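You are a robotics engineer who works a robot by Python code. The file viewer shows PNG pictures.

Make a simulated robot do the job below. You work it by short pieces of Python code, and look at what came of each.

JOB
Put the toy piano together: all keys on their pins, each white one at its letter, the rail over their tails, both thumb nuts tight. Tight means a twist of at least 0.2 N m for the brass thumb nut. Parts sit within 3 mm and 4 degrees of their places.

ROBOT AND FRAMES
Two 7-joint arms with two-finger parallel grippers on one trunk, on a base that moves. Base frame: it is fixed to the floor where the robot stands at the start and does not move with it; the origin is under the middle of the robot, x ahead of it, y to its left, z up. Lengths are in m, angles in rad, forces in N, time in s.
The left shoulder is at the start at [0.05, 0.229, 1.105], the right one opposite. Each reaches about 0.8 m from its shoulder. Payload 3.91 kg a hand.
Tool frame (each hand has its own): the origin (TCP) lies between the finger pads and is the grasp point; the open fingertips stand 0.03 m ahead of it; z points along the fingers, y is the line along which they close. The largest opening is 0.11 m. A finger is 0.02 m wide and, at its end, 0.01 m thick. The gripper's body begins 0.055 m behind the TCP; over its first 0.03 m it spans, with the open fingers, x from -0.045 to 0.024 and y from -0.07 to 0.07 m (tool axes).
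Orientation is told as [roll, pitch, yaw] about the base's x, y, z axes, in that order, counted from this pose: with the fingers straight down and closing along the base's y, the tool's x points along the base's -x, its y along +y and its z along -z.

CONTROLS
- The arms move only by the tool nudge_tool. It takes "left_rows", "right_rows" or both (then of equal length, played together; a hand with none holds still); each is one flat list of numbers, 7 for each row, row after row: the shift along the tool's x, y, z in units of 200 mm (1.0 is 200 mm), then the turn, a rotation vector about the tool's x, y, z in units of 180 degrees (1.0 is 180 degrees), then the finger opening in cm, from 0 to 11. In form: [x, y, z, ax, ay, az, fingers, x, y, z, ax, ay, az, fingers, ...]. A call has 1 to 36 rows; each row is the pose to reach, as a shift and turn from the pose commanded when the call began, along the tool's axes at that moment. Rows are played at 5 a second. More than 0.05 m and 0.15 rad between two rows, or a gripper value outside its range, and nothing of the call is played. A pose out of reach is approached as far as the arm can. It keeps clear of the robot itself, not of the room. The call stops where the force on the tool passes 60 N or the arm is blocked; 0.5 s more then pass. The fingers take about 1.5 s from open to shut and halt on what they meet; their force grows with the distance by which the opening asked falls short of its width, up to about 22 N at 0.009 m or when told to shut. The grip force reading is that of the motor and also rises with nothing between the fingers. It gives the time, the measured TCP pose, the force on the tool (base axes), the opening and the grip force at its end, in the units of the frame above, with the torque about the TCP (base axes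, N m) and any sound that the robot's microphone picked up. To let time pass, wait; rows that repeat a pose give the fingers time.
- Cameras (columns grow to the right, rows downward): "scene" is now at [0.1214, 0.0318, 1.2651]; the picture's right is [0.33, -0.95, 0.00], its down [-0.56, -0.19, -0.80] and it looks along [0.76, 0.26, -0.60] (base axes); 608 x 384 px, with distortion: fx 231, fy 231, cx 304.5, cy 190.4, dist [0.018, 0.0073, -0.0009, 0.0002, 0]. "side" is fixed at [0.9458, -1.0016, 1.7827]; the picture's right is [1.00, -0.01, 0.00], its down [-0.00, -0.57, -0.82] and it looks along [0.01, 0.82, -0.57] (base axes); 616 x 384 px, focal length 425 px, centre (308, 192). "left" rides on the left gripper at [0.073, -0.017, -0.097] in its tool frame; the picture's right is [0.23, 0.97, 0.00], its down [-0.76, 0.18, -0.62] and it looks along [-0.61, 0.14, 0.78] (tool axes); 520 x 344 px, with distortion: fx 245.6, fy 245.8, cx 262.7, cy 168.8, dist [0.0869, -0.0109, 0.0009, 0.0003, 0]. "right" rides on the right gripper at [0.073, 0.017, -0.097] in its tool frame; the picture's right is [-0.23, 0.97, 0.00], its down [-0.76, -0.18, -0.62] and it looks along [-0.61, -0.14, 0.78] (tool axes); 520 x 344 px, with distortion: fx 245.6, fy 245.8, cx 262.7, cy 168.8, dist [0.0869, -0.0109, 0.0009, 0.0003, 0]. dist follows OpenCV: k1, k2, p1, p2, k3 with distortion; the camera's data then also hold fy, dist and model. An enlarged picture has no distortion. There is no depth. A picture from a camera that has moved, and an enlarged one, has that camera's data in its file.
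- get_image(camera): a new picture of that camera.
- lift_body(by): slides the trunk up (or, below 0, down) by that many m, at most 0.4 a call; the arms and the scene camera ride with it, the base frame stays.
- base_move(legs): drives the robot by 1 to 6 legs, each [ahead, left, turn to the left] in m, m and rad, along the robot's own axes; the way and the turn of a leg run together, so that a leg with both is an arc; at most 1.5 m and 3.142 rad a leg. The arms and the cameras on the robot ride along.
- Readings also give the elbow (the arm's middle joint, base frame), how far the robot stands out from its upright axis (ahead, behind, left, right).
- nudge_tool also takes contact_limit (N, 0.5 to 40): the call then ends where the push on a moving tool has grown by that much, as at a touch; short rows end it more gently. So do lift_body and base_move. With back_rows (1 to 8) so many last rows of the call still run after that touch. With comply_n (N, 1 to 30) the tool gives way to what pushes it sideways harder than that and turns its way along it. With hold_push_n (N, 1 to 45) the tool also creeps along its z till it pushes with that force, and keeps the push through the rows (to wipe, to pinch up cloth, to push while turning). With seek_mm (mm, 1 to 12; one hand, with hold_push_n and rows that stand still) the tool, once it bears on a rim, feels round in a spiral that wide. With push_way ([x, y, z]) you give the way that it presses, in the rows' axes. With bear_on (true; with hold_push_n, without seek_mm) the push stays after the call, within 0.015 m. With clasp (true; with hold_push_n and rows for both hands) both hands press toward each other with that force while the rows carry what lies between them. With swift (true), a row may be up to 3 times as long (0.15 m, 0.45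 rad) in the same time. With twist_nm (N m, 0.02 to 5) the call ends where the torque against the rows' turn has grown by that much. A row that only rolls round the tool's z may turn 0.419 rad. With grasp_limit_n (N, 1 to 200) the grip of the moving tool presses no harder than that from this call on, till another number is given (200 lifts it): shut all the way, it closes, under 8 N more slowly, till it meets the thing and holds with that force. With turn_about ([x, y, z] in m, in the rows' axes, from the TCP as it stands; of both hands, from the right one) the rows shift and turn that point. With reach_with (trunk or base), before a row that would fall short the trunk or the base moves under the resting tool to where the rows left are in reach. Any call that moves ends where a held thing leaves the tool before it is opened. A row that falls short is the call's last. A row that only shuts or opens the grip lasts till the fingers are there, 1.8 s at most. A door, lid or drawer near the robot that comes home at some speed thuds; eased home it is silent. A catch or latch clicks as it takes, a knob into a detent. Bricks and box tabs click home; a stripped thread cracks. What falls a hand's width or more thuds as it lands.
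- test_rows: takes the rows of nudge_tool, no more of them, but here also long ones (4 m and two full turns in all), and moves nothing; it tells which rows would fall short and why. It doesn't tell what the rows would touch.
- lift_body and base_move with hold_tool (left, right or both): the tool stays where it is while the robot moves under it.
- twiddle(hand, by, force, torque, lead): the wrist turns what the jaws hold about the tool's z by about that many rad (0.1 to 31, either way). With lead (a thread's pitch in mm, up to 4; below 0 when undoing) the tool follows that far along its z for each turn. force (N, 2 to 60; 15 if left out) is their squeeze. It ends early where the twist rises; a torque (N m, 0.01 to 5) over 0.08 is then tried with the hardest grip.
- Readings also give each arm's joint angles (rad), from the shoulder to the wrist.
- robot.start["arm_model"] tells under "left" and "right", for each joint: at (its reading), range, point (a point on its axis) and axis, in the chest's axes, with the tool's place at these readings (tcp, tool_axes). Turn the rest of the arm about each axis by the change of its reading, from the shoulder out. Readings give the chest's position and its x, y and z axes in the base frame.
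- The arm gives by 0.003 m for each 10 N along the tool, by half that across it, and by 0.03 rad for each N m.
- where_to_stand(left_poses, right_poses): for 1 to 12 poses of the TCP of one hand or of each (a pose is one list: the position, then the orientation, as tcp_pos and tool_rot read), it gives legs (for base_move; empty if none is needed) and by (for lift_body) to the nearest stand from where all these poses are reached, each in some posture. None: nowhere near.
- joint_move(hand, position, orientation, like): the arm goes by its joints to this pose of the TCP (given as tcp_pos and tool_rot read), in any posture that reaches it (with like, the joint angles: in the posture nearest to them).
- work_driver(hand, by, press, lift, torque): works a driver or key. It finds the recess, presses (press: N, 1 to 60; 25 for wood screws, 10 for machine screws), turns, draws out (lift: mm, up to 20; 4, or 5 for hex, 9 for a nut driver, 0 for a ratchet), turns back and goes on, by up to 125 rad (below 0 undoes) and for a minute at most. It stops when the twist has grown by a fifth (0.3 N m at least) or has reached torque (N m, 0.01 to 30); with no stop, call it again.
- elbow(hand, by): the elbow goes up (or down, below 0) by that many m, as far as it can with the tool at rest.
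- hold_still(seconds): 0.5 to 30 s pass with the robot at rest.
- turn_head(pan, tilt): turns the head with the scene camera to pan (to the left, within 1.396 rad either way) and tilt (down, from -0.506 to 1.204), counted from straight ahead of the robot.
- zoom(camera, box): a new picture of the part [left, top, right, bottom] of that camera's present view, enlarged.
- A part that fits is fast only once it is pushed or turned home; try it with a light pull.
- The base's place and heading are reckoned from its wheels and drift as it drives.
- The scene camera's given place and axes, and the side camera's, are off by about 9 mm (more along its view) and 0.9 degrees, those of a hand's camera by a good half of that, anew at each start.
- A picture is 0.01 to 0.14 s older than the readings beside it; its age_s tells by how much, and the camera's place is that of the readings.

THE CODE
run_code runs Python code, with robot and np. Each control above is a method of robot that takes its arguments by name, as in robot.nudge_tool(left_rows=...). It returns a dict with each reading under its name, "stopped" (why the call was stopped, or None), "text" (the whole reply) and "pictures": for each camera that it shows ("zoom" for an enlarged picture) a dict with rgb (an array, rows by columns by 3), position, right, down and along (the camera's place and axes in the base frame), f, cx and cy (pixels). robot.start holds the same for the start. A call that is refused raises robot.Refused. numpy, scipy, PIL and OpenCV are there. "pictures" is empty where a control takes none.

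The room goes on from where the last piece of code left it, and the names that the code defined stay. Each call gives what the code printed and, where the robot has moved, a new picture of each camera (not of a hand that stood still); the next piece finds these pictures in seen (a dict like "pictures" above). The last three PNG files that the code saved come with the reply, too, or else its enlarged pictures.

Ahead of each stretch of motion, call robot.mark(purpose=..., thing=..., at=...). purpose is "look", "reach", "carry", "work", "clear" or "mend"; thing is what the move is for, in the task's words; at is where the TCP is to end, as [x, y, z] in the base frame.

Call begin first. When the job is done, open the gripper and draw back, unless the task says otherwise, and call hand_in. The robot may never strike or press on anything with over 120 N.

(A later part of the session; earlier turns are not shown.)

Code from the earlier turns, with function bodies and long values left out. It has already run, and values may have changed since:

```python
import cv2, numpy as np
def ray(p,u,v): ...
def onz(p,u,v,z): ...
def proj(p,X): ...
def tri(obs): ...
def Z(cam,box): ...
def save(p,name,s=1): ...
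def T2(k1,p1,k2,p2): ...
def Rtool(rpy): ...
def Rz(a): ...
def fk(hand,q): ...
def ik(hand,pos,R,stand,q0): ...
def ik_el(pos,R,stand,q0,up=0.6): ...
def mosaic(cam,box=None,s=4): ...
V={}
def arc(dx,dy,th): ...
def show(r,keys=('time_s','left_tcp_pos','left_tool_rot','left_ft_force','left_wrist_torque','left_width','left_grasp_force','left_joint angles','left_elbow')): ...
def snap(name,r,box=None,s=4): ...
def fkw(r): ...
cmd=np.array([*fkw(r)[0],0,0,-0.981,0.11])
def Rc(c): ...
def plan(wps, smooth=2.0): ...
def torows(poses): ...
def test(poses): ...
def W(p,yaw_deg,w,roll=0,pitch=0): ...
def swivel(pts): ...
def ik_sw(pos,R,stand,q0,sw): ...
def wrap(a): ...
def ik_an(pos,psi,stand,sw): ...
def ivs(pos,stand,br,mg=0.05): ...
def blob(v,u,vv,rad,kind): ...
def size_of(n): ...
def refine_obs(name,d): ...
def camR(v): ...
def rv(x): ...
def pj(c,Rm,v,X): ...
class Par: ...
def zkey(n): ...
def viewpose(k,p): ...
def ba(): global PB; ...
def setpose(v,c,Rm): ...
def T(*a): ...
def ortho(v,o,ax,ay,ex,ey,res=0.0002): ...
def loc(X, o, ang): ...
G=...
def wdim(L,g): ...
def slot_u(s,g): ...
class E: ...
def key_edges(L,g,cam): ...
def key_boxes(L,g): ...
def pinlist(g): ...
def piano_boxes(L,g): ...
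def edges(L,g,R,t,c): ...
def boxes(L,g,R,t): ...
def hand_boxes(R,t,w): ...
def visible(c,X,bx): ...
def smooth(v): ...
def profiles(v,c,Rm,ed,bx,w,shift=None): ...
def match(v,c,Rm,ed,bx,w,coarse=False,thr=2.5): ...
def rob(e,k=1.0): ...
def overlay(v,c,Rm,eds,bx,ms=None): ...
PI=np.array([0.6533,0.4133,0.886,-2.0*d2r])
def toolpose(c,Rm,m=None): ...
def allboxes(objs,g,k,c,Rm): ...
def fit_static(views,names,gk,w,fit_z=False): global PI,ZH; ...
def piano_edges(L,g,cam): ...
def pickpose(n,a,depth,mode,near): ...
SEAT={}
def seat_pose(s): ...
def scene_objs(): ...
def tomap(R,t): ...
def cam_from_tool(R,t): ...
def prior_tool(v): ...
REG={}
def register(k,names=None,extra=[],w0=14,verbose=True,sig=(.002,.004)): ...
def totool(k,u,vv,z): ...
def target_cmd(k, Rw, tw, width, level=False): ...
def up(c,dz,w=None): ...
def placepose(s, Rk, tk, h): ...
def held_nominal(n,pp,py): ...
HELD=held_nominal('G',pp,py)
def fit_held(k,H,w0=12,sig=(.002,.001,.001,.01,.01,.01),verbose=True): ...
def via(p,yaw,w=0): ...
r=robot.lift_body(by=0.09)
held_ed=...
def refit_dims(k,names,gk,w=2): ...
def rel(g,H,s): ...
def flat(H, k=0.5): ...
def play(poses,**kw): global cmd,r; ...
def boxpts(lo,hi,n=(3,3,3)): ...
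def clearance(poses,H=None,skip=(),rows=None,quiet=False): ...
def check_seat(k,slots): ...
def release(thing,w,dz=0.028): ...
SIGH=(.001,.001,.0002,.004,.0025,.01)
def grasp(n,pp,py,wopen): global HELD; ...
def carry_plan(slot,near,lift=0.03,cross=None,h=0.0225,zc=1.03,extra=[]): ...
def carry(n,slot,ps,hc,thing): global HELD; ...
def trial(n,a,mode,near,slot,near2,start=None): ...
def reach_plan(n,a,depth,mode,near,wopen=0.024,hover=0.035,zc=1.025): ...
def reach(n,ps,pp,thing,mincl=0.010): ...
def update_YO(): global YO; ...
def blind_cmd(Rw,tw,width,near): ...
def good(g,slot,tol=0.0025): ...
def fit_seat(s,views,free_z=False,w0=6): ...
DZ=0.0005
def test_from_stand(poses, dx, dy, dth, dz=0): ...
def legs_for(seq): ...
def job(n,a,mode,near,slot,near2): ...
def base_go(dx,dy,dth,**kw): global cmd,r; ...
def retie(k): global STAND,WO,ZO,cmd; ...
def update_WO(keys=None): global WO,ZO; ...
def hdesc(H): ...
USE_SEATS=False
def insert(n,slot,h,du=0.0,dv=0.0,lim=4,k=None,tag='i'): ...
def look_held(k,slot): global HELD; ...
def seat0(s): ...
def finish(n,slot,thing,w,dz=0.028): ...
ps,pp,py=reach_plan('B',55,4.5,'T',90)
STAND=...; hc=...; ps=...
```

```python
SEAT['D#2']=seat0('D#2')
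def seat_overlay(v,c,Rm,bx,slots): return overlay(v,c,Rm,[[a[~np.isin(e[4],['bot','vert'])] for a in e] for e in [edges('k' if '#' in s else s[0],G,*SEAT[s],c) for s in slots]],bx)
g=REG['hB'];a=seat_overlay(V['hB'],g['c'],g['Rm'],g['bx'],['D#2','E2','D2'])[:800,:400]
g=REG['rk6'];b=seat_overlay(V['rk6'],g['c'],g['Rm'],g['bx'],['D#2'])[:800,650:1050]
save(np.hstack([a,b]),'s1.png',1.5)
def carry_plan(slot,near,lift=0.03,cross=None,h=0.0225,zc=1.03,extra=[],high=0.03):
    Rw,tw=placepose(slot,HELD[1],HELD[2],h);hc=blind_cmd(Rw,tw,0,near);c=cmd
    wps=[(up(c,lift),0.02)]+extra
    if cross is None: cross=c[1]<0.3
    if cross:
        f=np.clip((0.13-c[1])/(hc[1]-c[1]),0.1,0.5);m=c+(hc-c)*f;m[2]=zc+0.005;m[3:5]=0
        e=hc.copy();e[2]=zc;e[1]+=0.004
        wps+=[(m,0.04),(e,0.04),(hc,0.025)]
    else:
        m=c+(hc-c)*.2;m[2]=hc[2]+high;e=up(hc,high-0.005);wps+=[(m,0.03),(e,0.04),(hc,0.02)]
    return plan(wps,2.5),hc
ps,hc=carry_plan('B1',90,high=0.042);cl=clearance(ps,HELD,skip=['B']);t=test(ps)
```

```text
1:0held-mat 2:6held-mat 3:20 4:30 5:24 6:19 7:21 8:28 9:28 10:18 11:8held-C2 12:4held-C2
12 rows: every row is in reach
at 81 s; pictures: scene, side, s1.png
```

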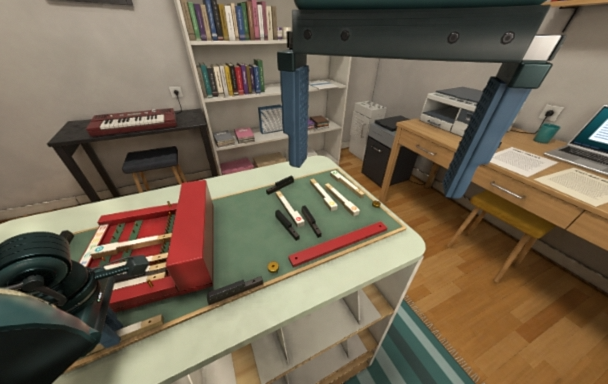

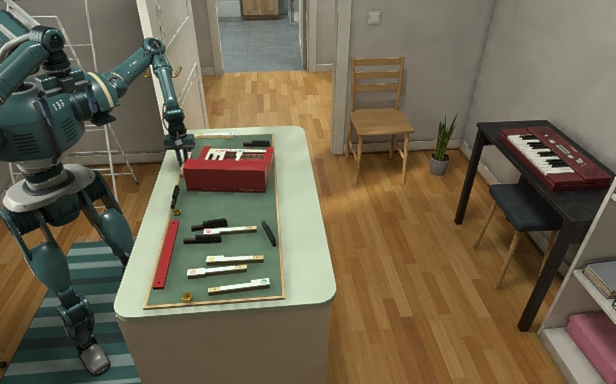

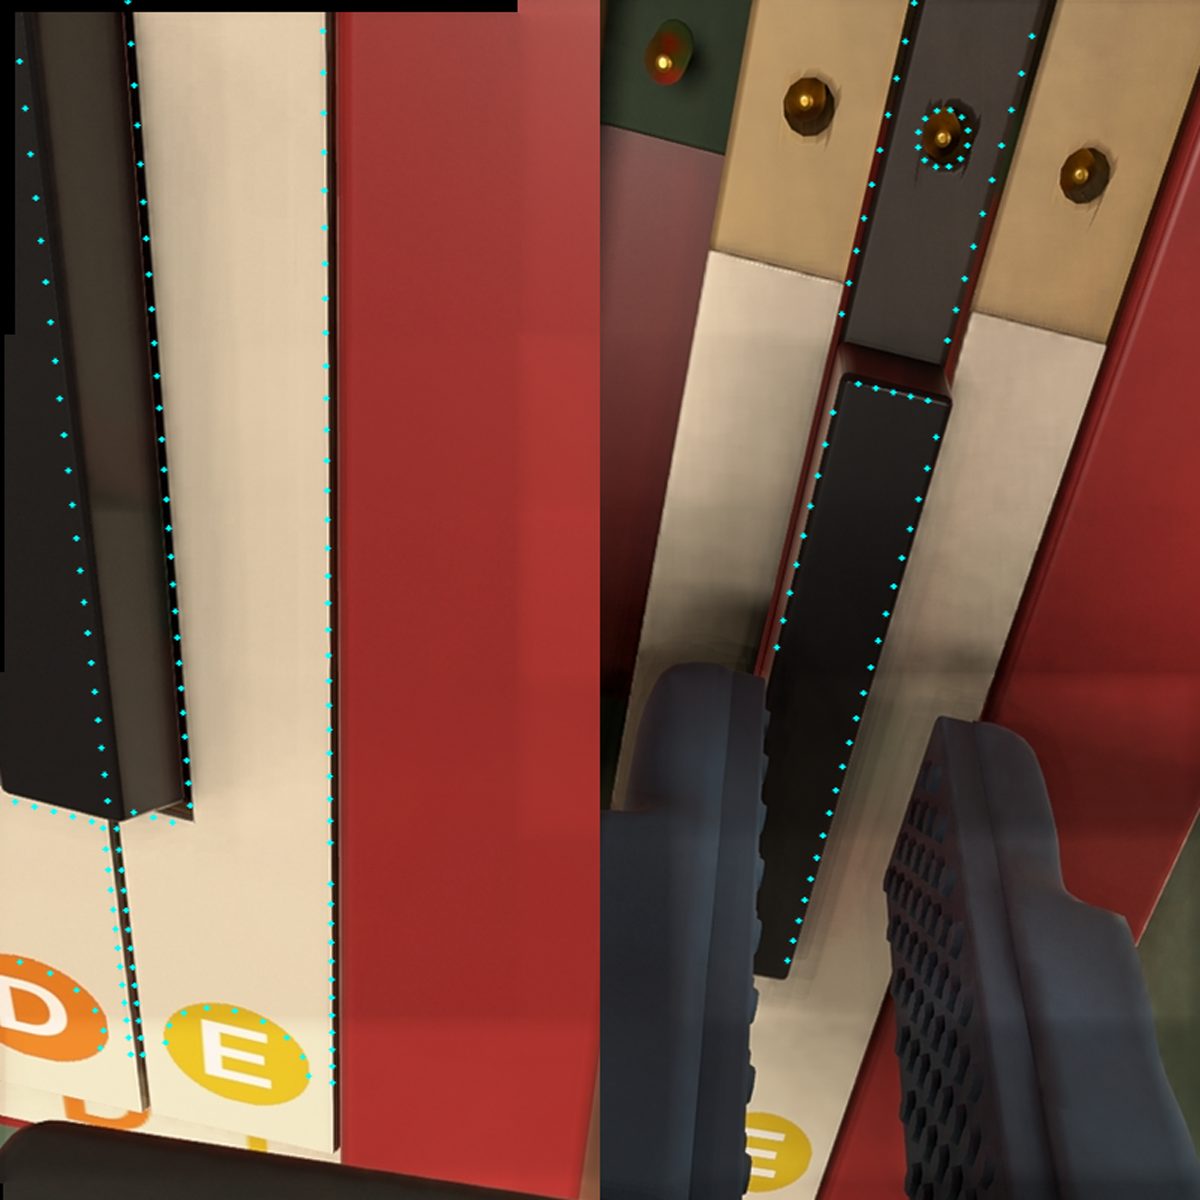

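```python
g=carry('B','B1',ps,hc,'white key B');save(overlay(V['pB'],g['c'],g['Rm'],g['eds']+[held_ed(g,HELD)],g['bx']),'s2.png')
fit_seat('C2',['pB'])
if good(g,'B1'): g=insert('B','B1',0.0068,du=0.0003)
```

```text
stopped: None | time_s=84.0 tcp_pos=[0.6148, 0.4677, 0.9537] tool_rot=[-0.006, 0.002, 1.529] ft_force=[-0.3, 0.7, -1.0] wrist_torque=[0.03, -0.01, 0.01] width=0.0128 grasp_force=21.9 joint angles=[0.894, 1.758, -1.161, 1.874, -1.538, 1.285, -0.789] elbow=[0.4023, 0.6666, 1.225]
held n 70 med 0.15 shift mm [ 0.04 -0.04 -0.13] deg [0.27 0.06 0.08] sd [0.05 0.04 0.17] [0.17 0.14 0.05]
pB n 142 med 0.27 | tool-reading mm [-1.32 -0.99  0.92] deg [-0.06  0.06  0.12] | tool-cmd mm [ 0.67 -0.14  2.97] deg [-0.26  0.03  0.17] | sd [0.13 0.17 0.15] [0.06 0.04 0.01]
key vs seat: hole mm [ 0.57 -0.28 25.1 ] front pin [ 0.85 -0.28 24.41] deg [-0.32 -0.24 -0.13]
('y at tcp -0.05', array([55.  , -0.08, 26.38]), array([ 0.02,  0.18, -0.03]))
C2 n 42 med 0.24 hole u,v [0.44 0.48] front u -0.19
stopped: None | time_s=85.5 tcp_pos=[0.6137, 0.4666, 0.9352] tool_rot=[-0.008, -0.007, 1.531] ft_force=[0.0, 0.2, 2.7] wrist_torque=[-0.06, 0.01, 0.0] width=0.0128 grasp_force=21.8 joint angles=[0.867, 1.74, -1.189, 1.868, -1.566, 1.239, -0.777] elbow=[0.4062, 0.661, 1.2239]
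held n 70 med 0.13 shift mm [-0.1  -0.04 -0.15] deg [-0.02  0.07  0.21] sd [0.05 0.04 0.17] [0.16 0.14 0.05]
iB n 129 med 0.28 | tool-reading mm [-0.81 -0.74  0.49] deg [-0.01  0.07  0.1 ] | tool-cmd mm [-0.18 -0.4   2.96] deg [-0.06 -0.35  0.08] | sd [0.11 0.14 0.13] [0.06 0.04 0.01]
key vs seat: hole mm [-0.45 -0.19  6.59] front pin [-0.24 -0.19  7.05] deg [ 0.21 -0.38 -0.09]
('y at tcp -0.08', array([54.9 ,  0.09, 26.16]), array([0.01, 0.25, 0.18]))
at 86 s; pictures: scene, left, side, s2.png, s1.png
```

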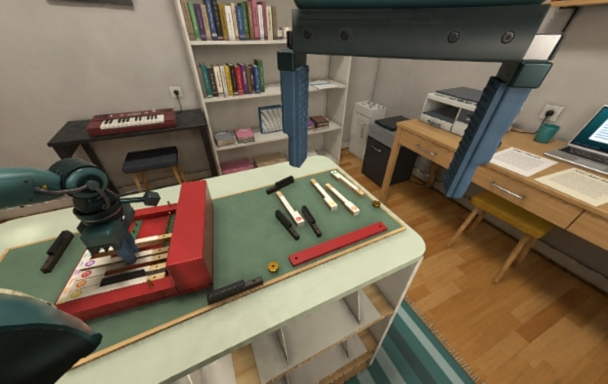

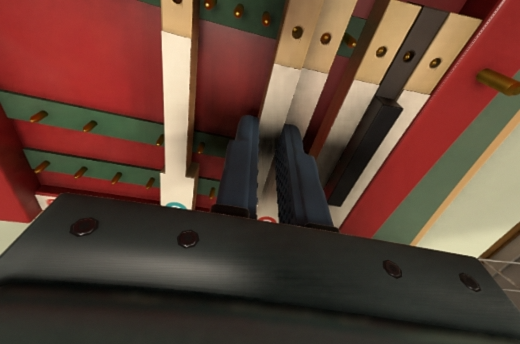

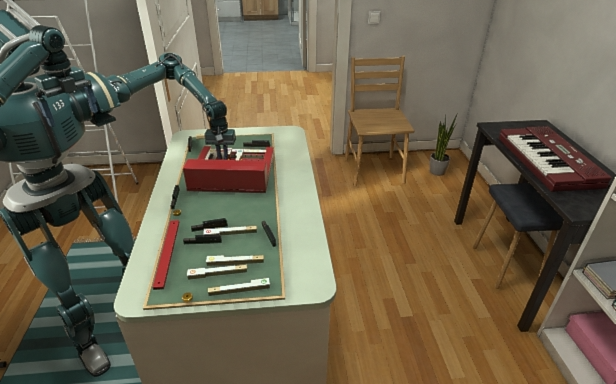

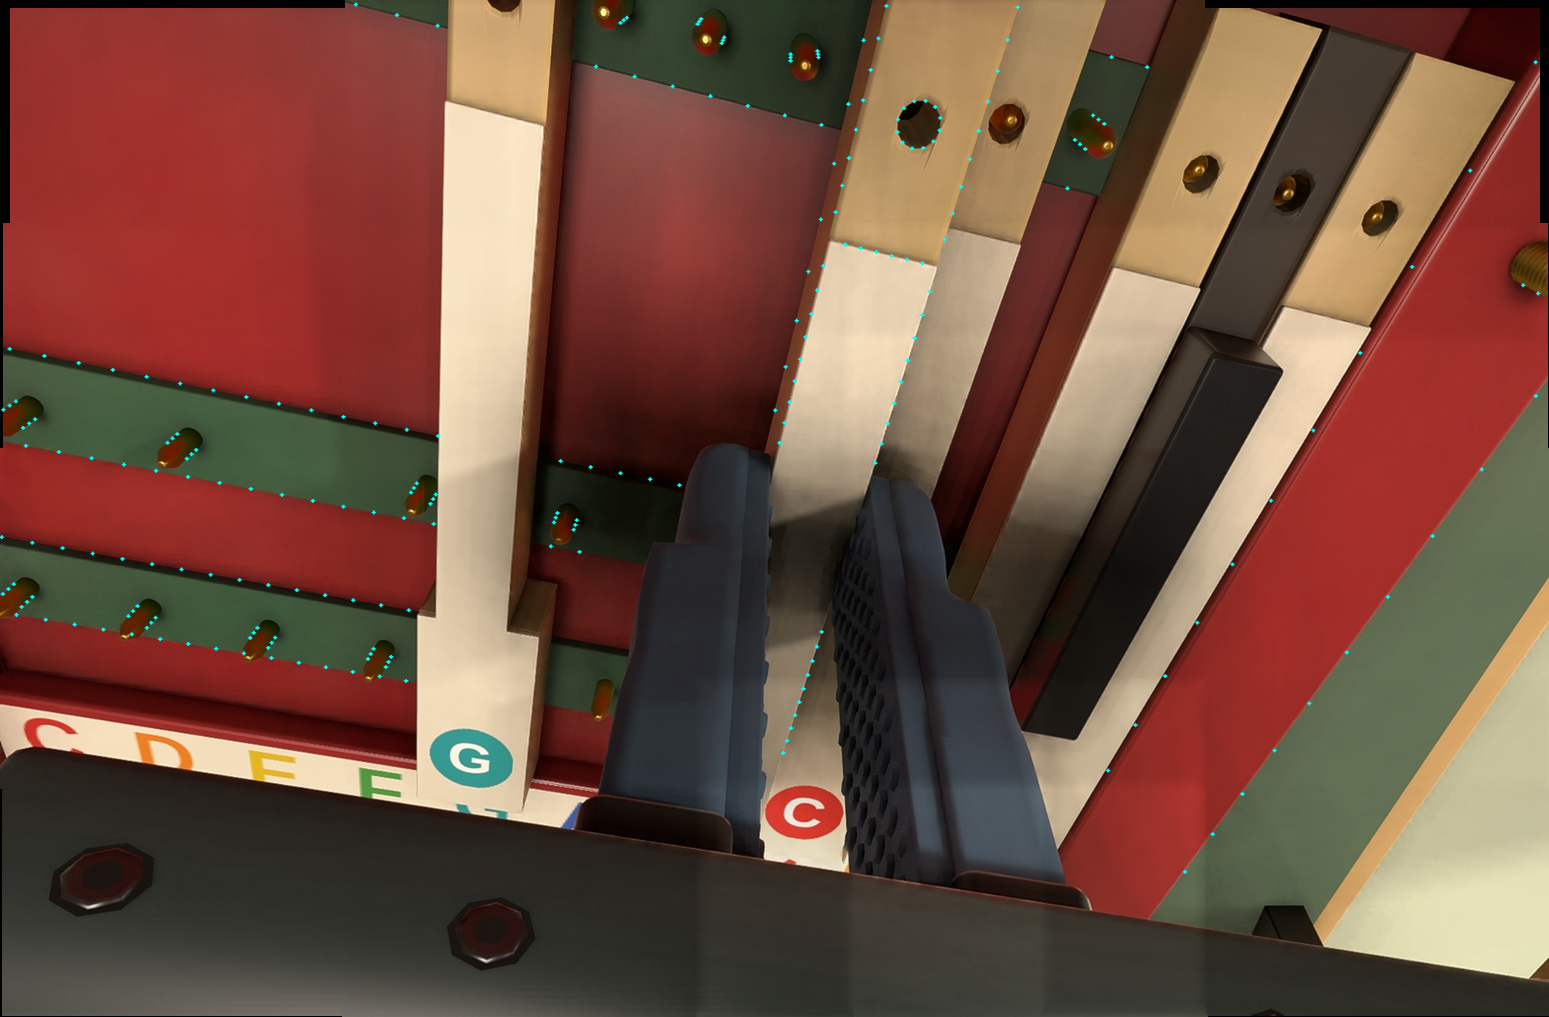

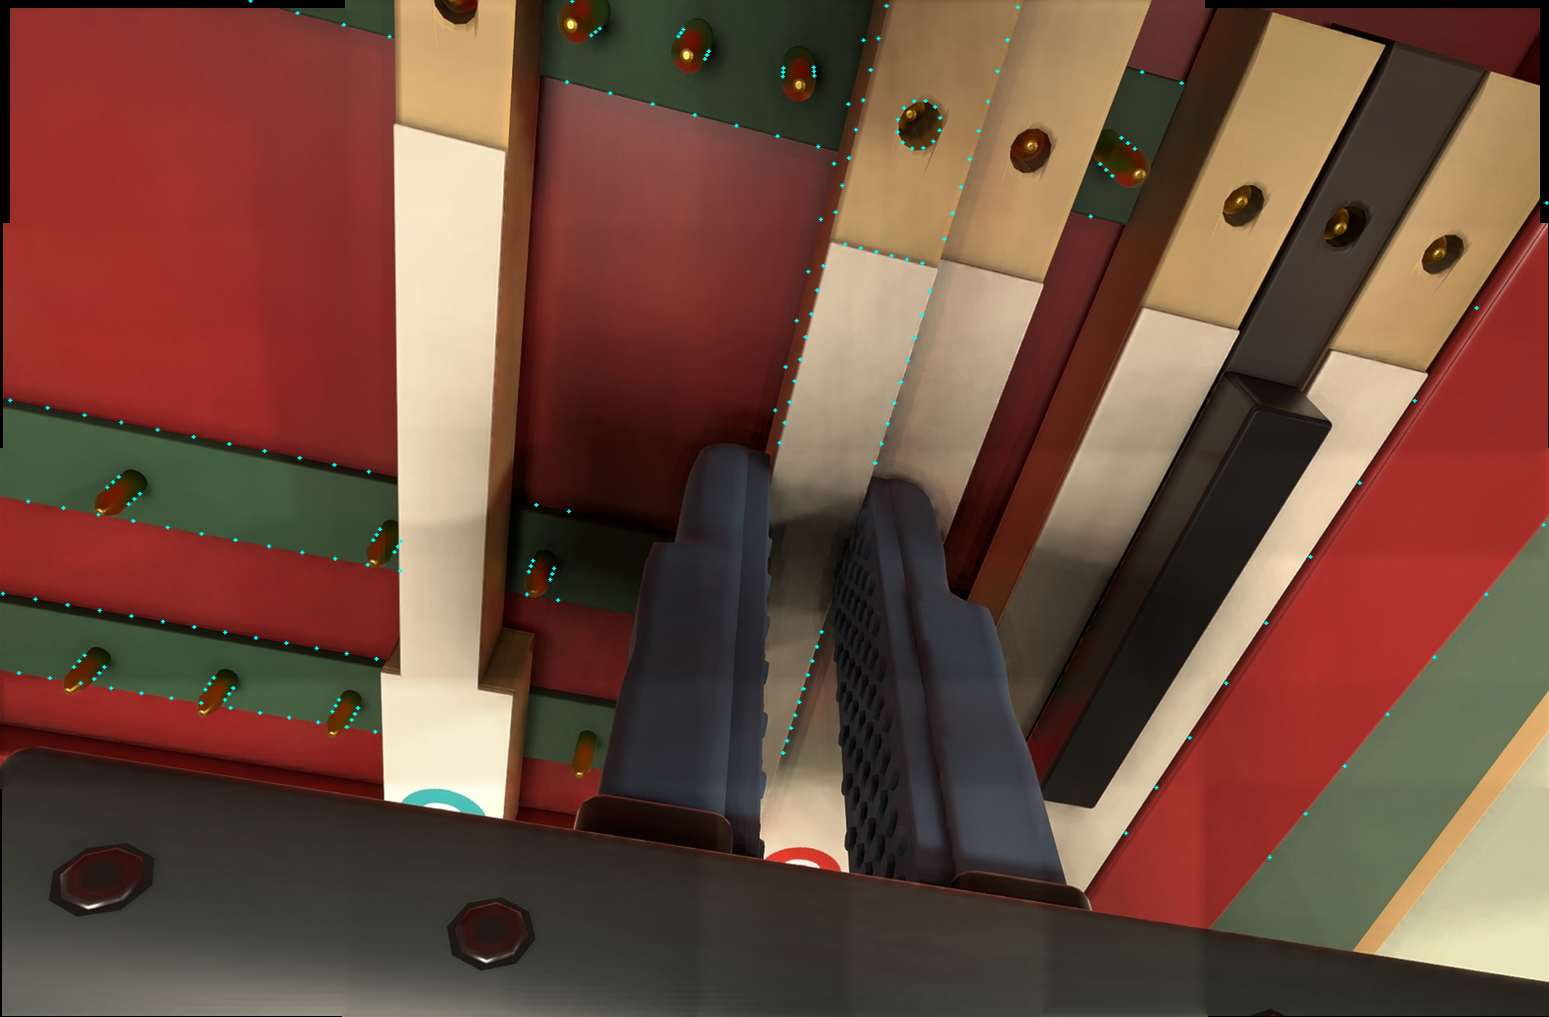

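```python
STAND+=['pB'];finish('B','B1','white key B',0.017);STAND+=['rB'];update_WO()
ps,pp,py=reach_plan('A',55,5,'T',0)
print('with the grasp:');test(np.vstack([ps,up(ps[-1],-0.036)]))
```

```text
stopped: None | time_s=87.2 tcp_pos=[0.6123, 0.4681, 0.9647] tool_rot=[-0.006, -0.005, 1.532] ft_force=[0.1, 0.3, 0.8] wrist_torque=[0.03, 0.0, -0.03] width=0.0165 grasp_force=0.1 joint angles=[0.892, 1.77, -1.133, 1.888, -1.532, 1.312, -0.784] elbow=[0.4008, 0.6663, 1.2292]
rB n 173 med 0.23 | tool-reading mm [-0.71 -0.51 -0.28] deg [-0.17  0.05  0.1 ] | tool-cmd mm [-0.61 -0.34  2.1 ] deg [-0.25 -0.37  0.07] | sd [0.12 0.14 0.12] [0.05 0.04 0.01]
B1 n 77 med 0.09 hole u,v [-0.2  -0.51] front u 0.06 z hole 1.1 z front -1.15 sd 0.58
B1 n 77 med 0.15 hole u,v [-0.28 -0.43] front u 0.29
WO [0.0015 0.0005 0.0019] ZO 0.0013 YO 0.2 res 0.69
with the grasp:
15 rows: left hand would fall short: row 14, 15 (row 14: joint 7 at its end (1 is at the shoulder); short by 0.004 m and 0.017 rad; another posture of the arm reaches the last pose; with reach_with the robot looks for a place from which the rows are in reach)
at 87 s; pictures: scene, left, side, s3.png
```

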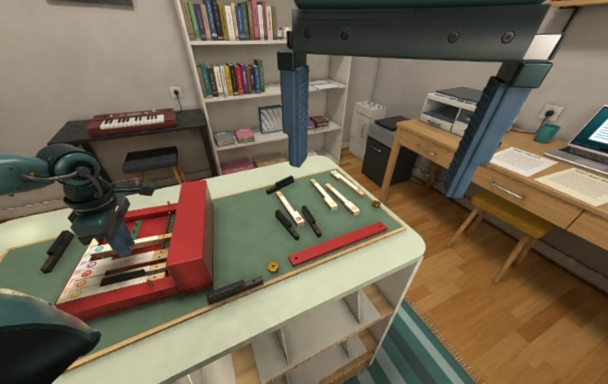

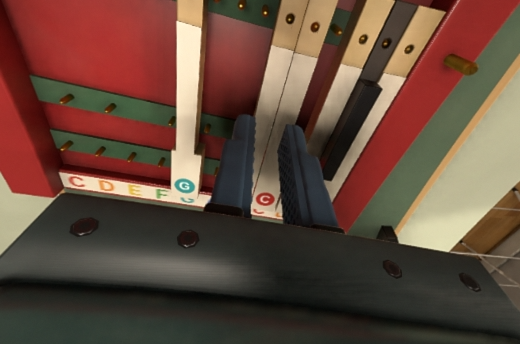

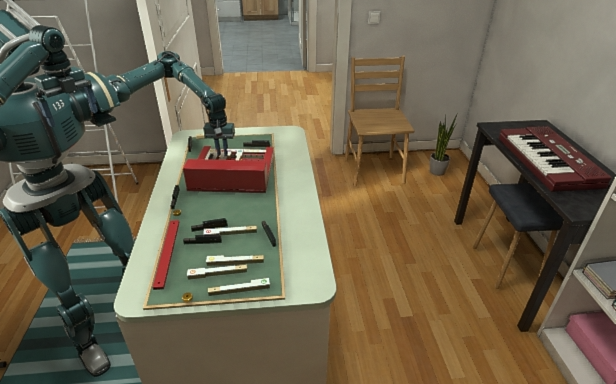

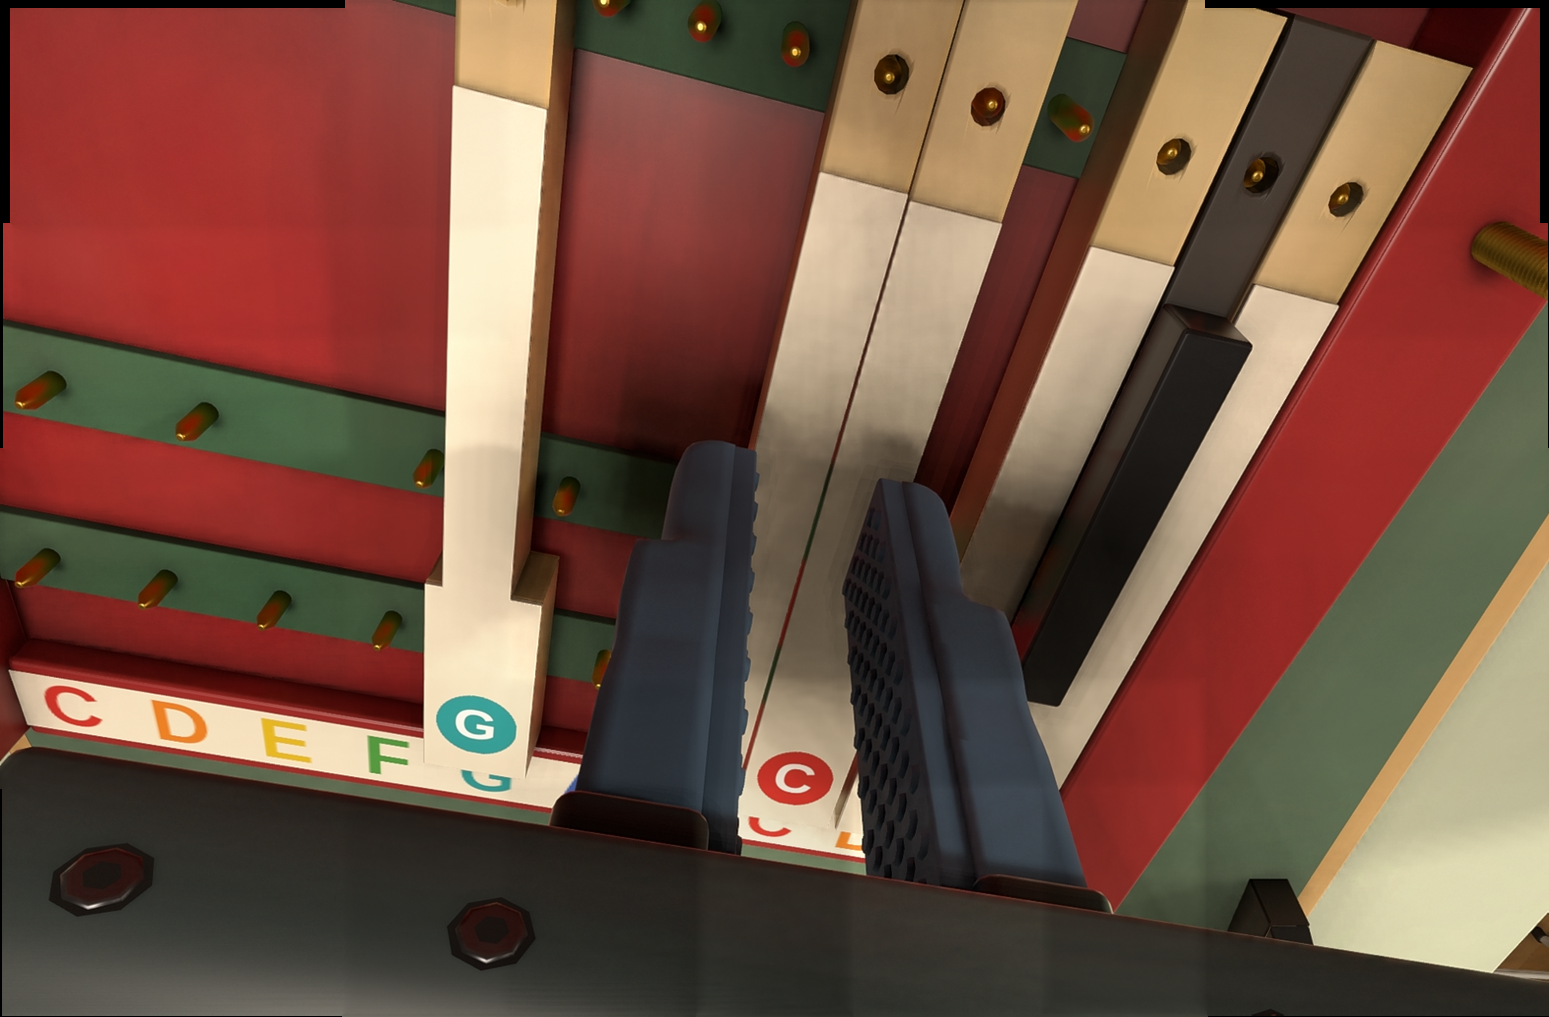

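```python
ps,pp,py=reach_plan('A',62,5,'H',180)
if reach('A',ps,pp,'white key A'):
    if grasp('A',pp,py,0.022):
        STAND+=['hA'];update_WO();print(hdesc(HELD))
        g=REG['gA'];save(overlay(V['gA'],g['c'],g['Rm'],g['eds']+[held_ed(g,HELD)],g['bx']),'s1.png')
        ps,hc=carry_plan('A1',270,high=0.035);cl=clearance(ps,HELD,skip=['A']);t=test(ps)
```

```text
1:27 2:28 3:28 4:28 5:30 6:36 7:39 8:39 9:41 10:45 11:53 12:61 13:48 14:38 15:31 16:30
16 rows: every row is in reach
stopped: None | time_s=91.0 tcp_pos=[0.5238, 0.7351, 0.9455] tool_rot=[0.005, 0.004, -3.061] ft_force=[-0.2, -0.4, -0.6] wrist_torque=[0.0, -0.03, 0.02] width=0.0235 grasp_force=0.0 joint angles=[0.974, 2.255, -1.684, 1.648, -1.182, 0.981, 0.012] elbow=[0.2717, 0.7027, 1.2942]
hA n 119 med 0.14 | tool-reading mm [ 0.83  0.28 -0.74] deg [-0.   -0.02  0.22] | tool-cmd mm [ 1.01 -0.13  0.15] deg [-0.2  -0.3   0.14] | sd [0.14 0.18 0.17] [0.06 0.06 0.01]
1:40 2:27 3:16 4:13finger-mat
stopped: None | time_s=92.7 tcp_pos=[0.5227, 0.7339, 0.91] tool_rot=[0.0, -0.001, -3.054] ft_force=[-0.4, -0.2, 1.2] wrist_torque=[0.03, 0.01, -0.02] width=0.0123 grasp_force=21.5 joint angles=[1.007, 2.194, -1.782, 1.618, -1.204, 0.911, 0.031] elbow=[0.2835, 0.7025, 1.2823]
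numpy/_core/fromnumeric.py:3860: RuntimeWarning: Mean of empty slice.
  return _methods._mean(a, axis=axis, dtype=dtype,
numpy/_core/_methods.py:144: RuntimeWarning: invalid value encountered in scalar divide
  ret = ret.dtype.type(ret / rcount)
gA n 0 med nan | tool-reading mm [ 0.  0. -0.] deg [0. 0. 0.] | tool-cmd mm [-0.1  -0.95  0.33] deg [-0.25 -0.16  0.36] | sd [1. 1. 1.] [0.11 0.11 0.11]
from scene [-60.76  -0.98  26.39]
held n 62 med 0.13 shift mm [-1.09  0.63  0.07] deg [ 0.04 -0.03  0.26] sd [0.07 0.04 0.16] [0.15 0.13 0.05]
held hole [-61.84  -0.62  26.42] grip depth 4.75
WO [0.001  0.0011 0.0007] ZO 0.0011 YO 0.28 res 0.69
('y at tcp -0.11', array([-61.84,  -0.62,  26.42]), array([0.08, 0.11, 0.48]))
1:1held-mat 2:7held-mat 3:21 4:33 5:40 6:52 7:38 8:37 9:36 10:24 11:24 12:25 13:34 14:29 15:18 16:7held-B1 17:3held-B1
17 rows: every row is in reach
at 93 s; pictures: scene, left, side, s2.png, s1.png
```

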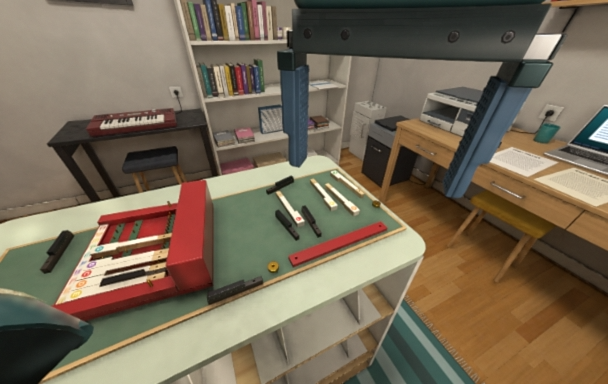

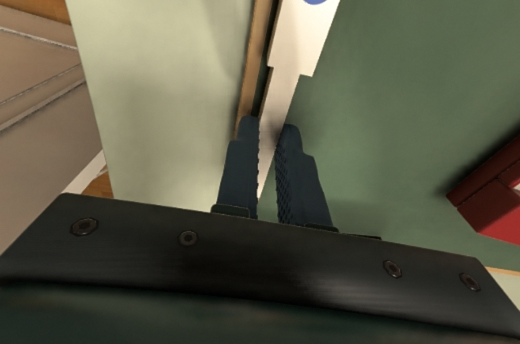

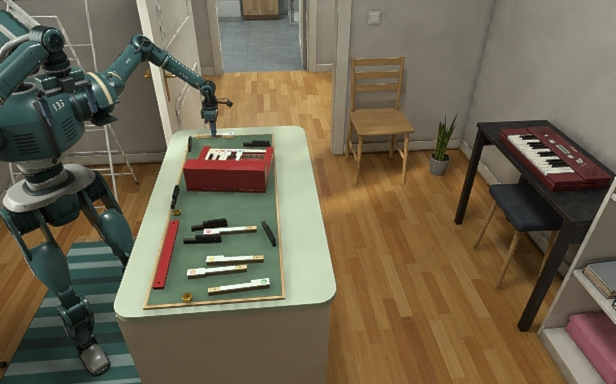

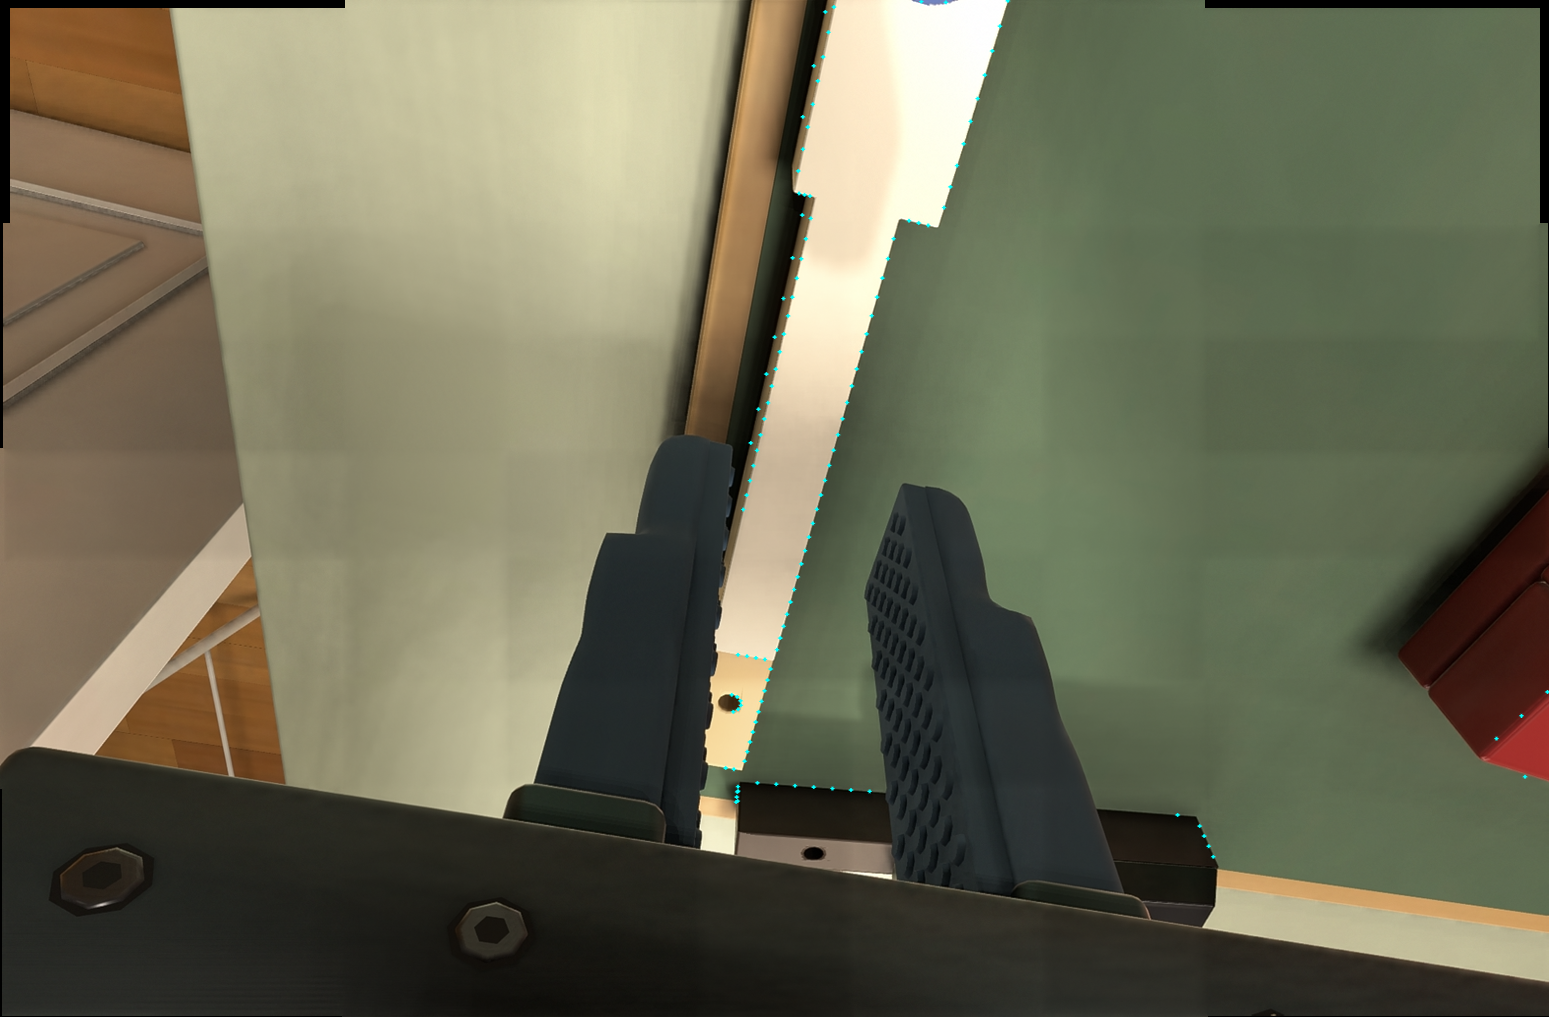

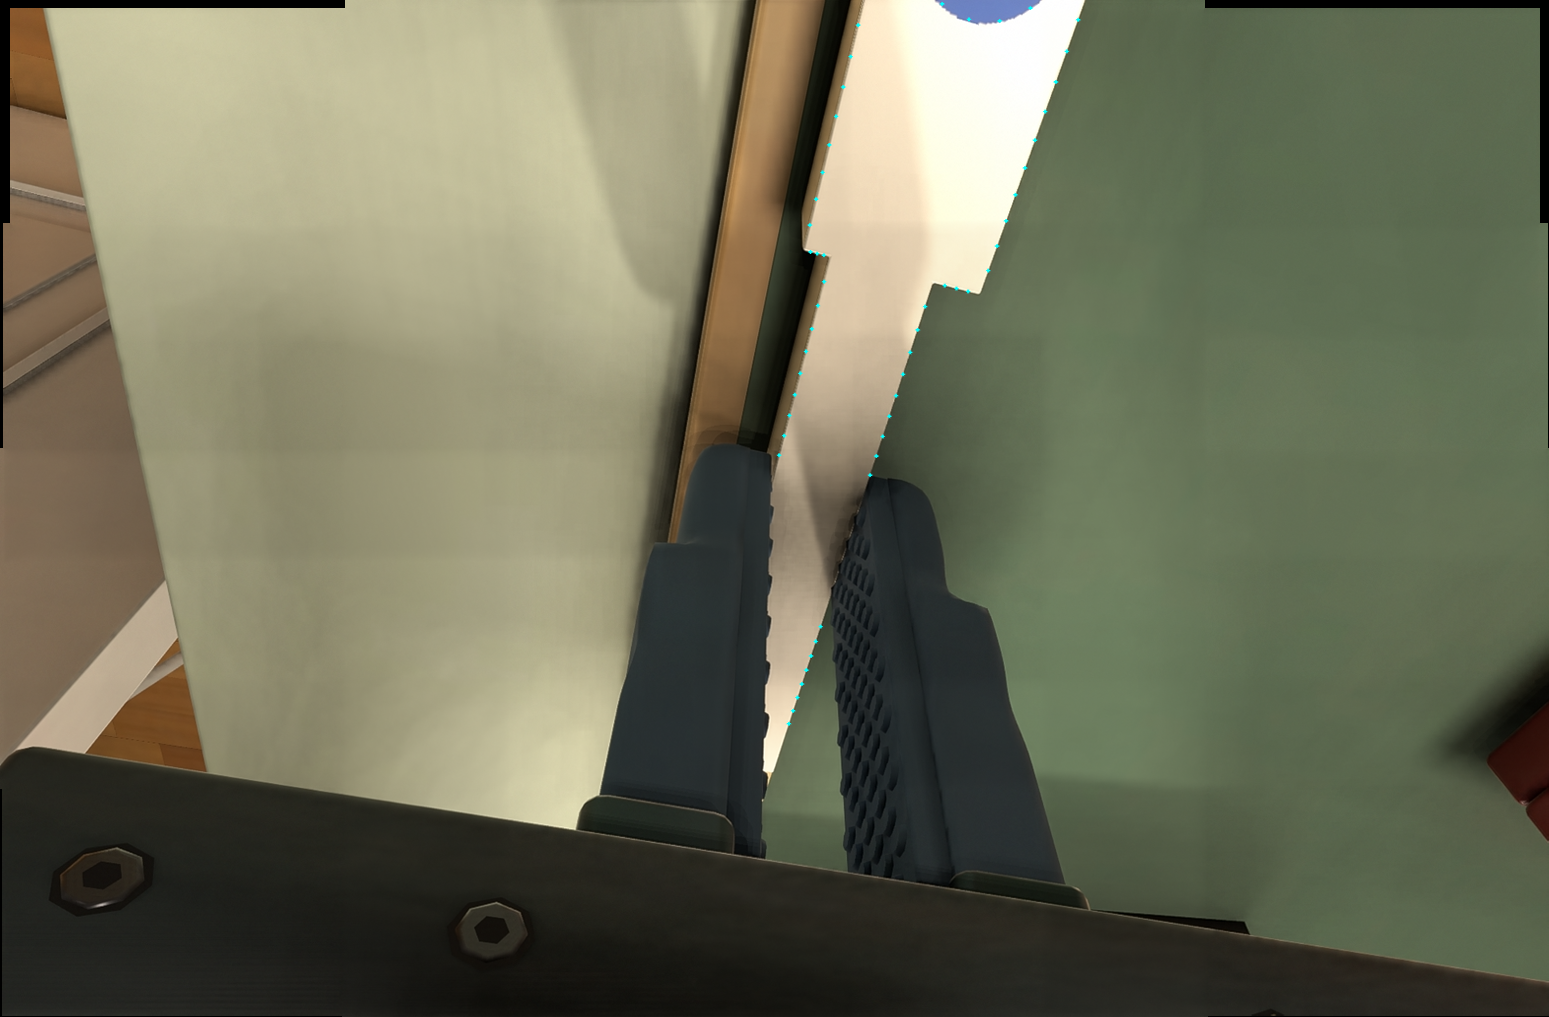

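```python
g=carry('A','A1',ps,hc,'white key A')
for s in ('G1','B1','C2'): fit_seat(s,['pA'])
```

```text
stopped: None | time_s=96.4 tcp_pos=[0.6412, 0.4737, 0.9522] tool_rot=[0.005, 0.0, -1.599] ft_force=[0.3, 0.3, 0.1] wrist_torque=[0.01, 0.01, 0.01] width=0.0122 grasp_force=21.8 joint angles=[0.487, 1.745, -0.805, 1.758, -1.473, 1.234, 2.29] elbow=[0.4166, 0.653, 1.2393]
held n 62 med 0.24 shift mm [ 0.   -0.07  0.04] deg [-0.15 -0.04 -0.11] sd [0.07 0.04 0.17] [0.15 0.13 0.05]
pA n 177 med 0.36 | tool-reading mm [-0.66  0.57 -0.37] deg [-0.27 -0.14  0.14] | tool-cmd mm [-0.42  1.03  1.28] deg [-0.25 -0.32  0.26] | sd [0.15 0.17 0.15] [0.06 0.05 0.01]
key vs seat: hole mm [-0.28  0.9  22.89] front pin [-0.46  0.9  22.28] deg [-0.28 -0.49  0.08]
('y at tcp -0.18', array([-61.84,  -0.58,  26.41]), array([-0.07,  0.07,  0.37]))
G1 n 57 med 0.49 hole u,v [-0.62  0.32] front u 0.16
B1 n 57 med 0.12 hole u,v [-0.34 -0.2 ] front u 0.36
C2 n 100 med 0.29 hole u,v [0.41 0.61] front u 0.52
at 96 s; pictures: scene, left, side, s1.png
```

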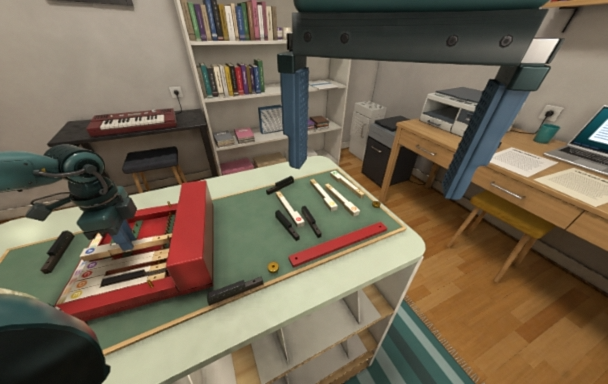

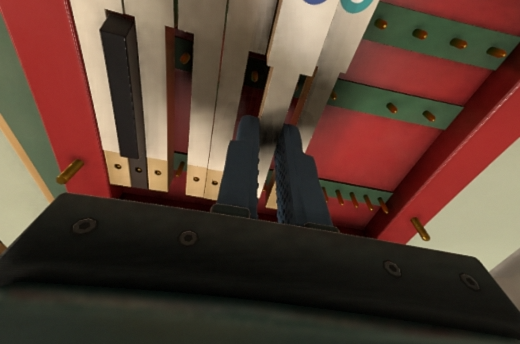

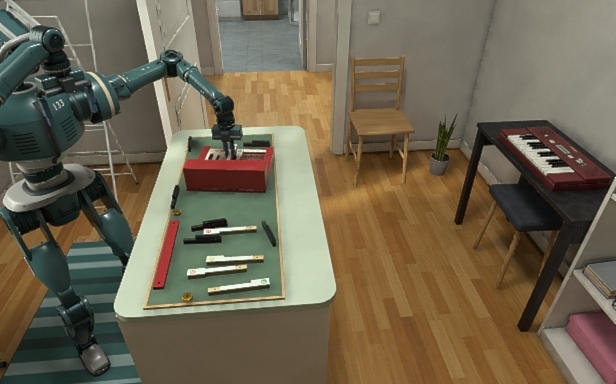

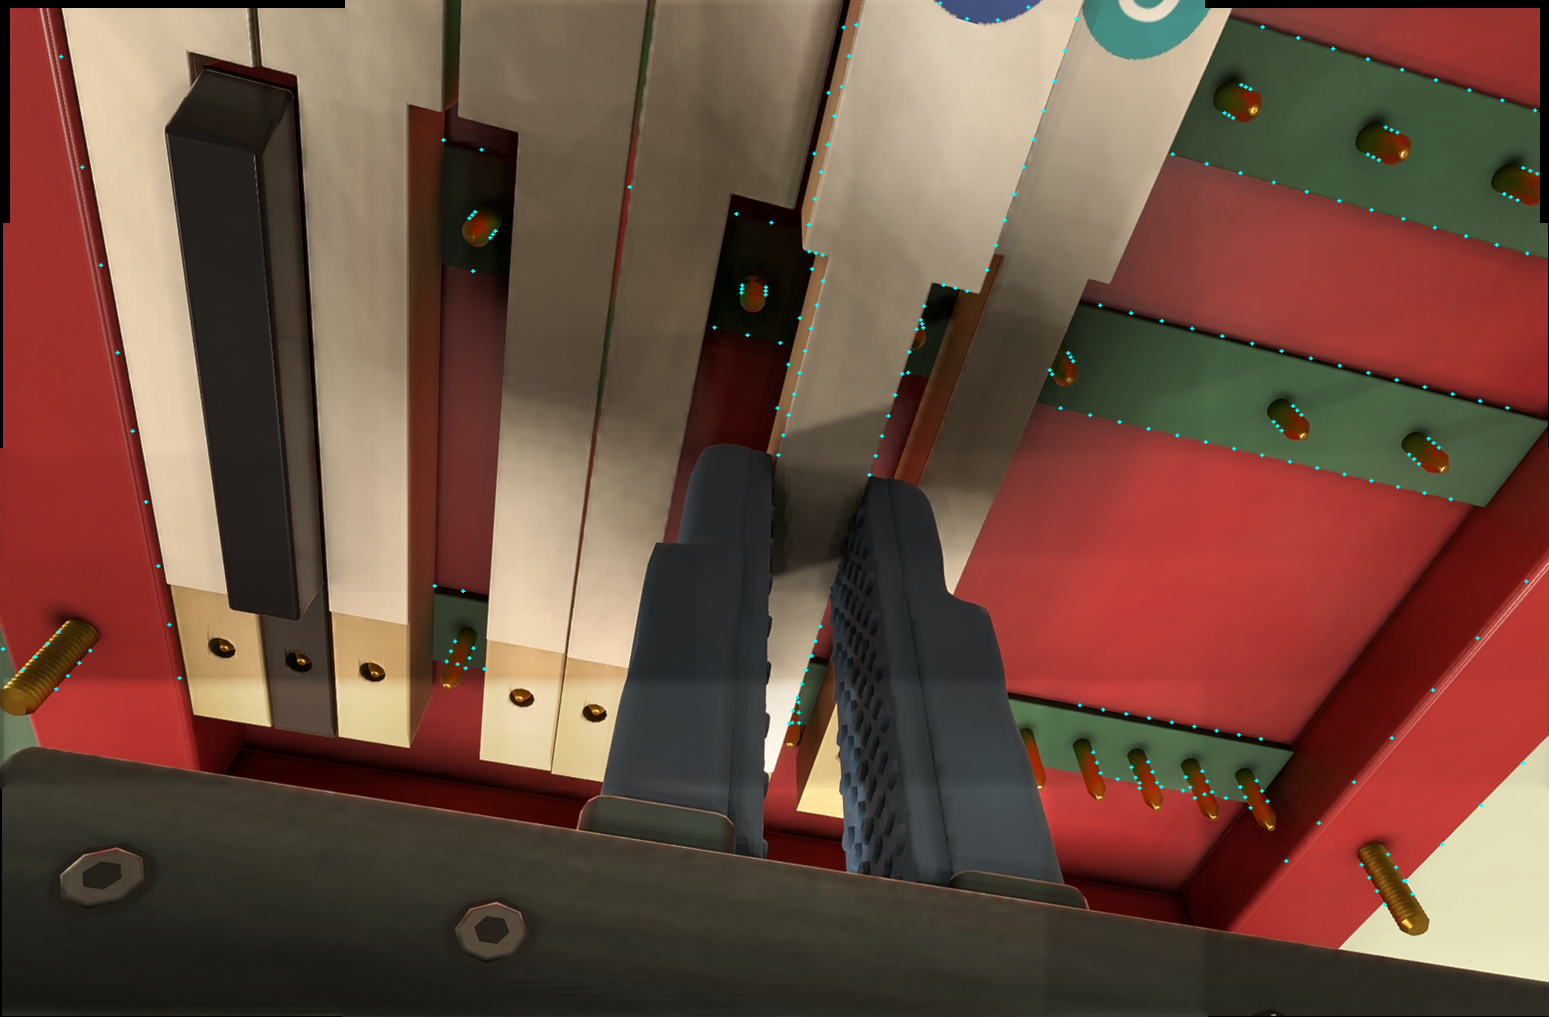

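```python
g=insert('A','A1',0.0012,du=0.0002)
```

```text
stopped: None | time_s=98.2 tcp_pos=[0.641, 0.4721, 0.932] tool_rot=[-0.002, 0.003, -1.602] ft_force=[0.1, -0.3, -0.8] wrist_torque=[0.04, 0.04, -0.01] width=0.0122 grasp_force=22.5 joint angles=[0.464, 1.705, -0.819, 1.733, -1.503, 1.21, 2.292] elbow=[0.4241, 0.6486, 1.2273]
held n 60 med 0.19 shift mm [ 0.04 -0.02 -0.14] deg [-0.05  0.04  0.07] sd [0.07 0.04 0.17] [0.17 0.13 0.05]
iA n 146 med 0.42 | tool-reading mm [-0.48  0.3  -0.66] deg [-0.3   0.03  0.13] | tool-cmd mm [-0.19  1.12  1.77] deg [-0.35 -0.25  0.31] | sd [0.13 0.14 0.13] [0.06 0.04 0.01]
key vs seat: hole mm [0.45 0.05 1.8 ] front pin [0.34 0.05 1.58] deg [-0.1   0.07  0.05]
('y at tcp -0.19', array([-61.8 ,  -0.68,  26.32]), array([-0.12,  0.11,  0.45]))
at 98 s; pictures: scene, left, side, s1.png
```

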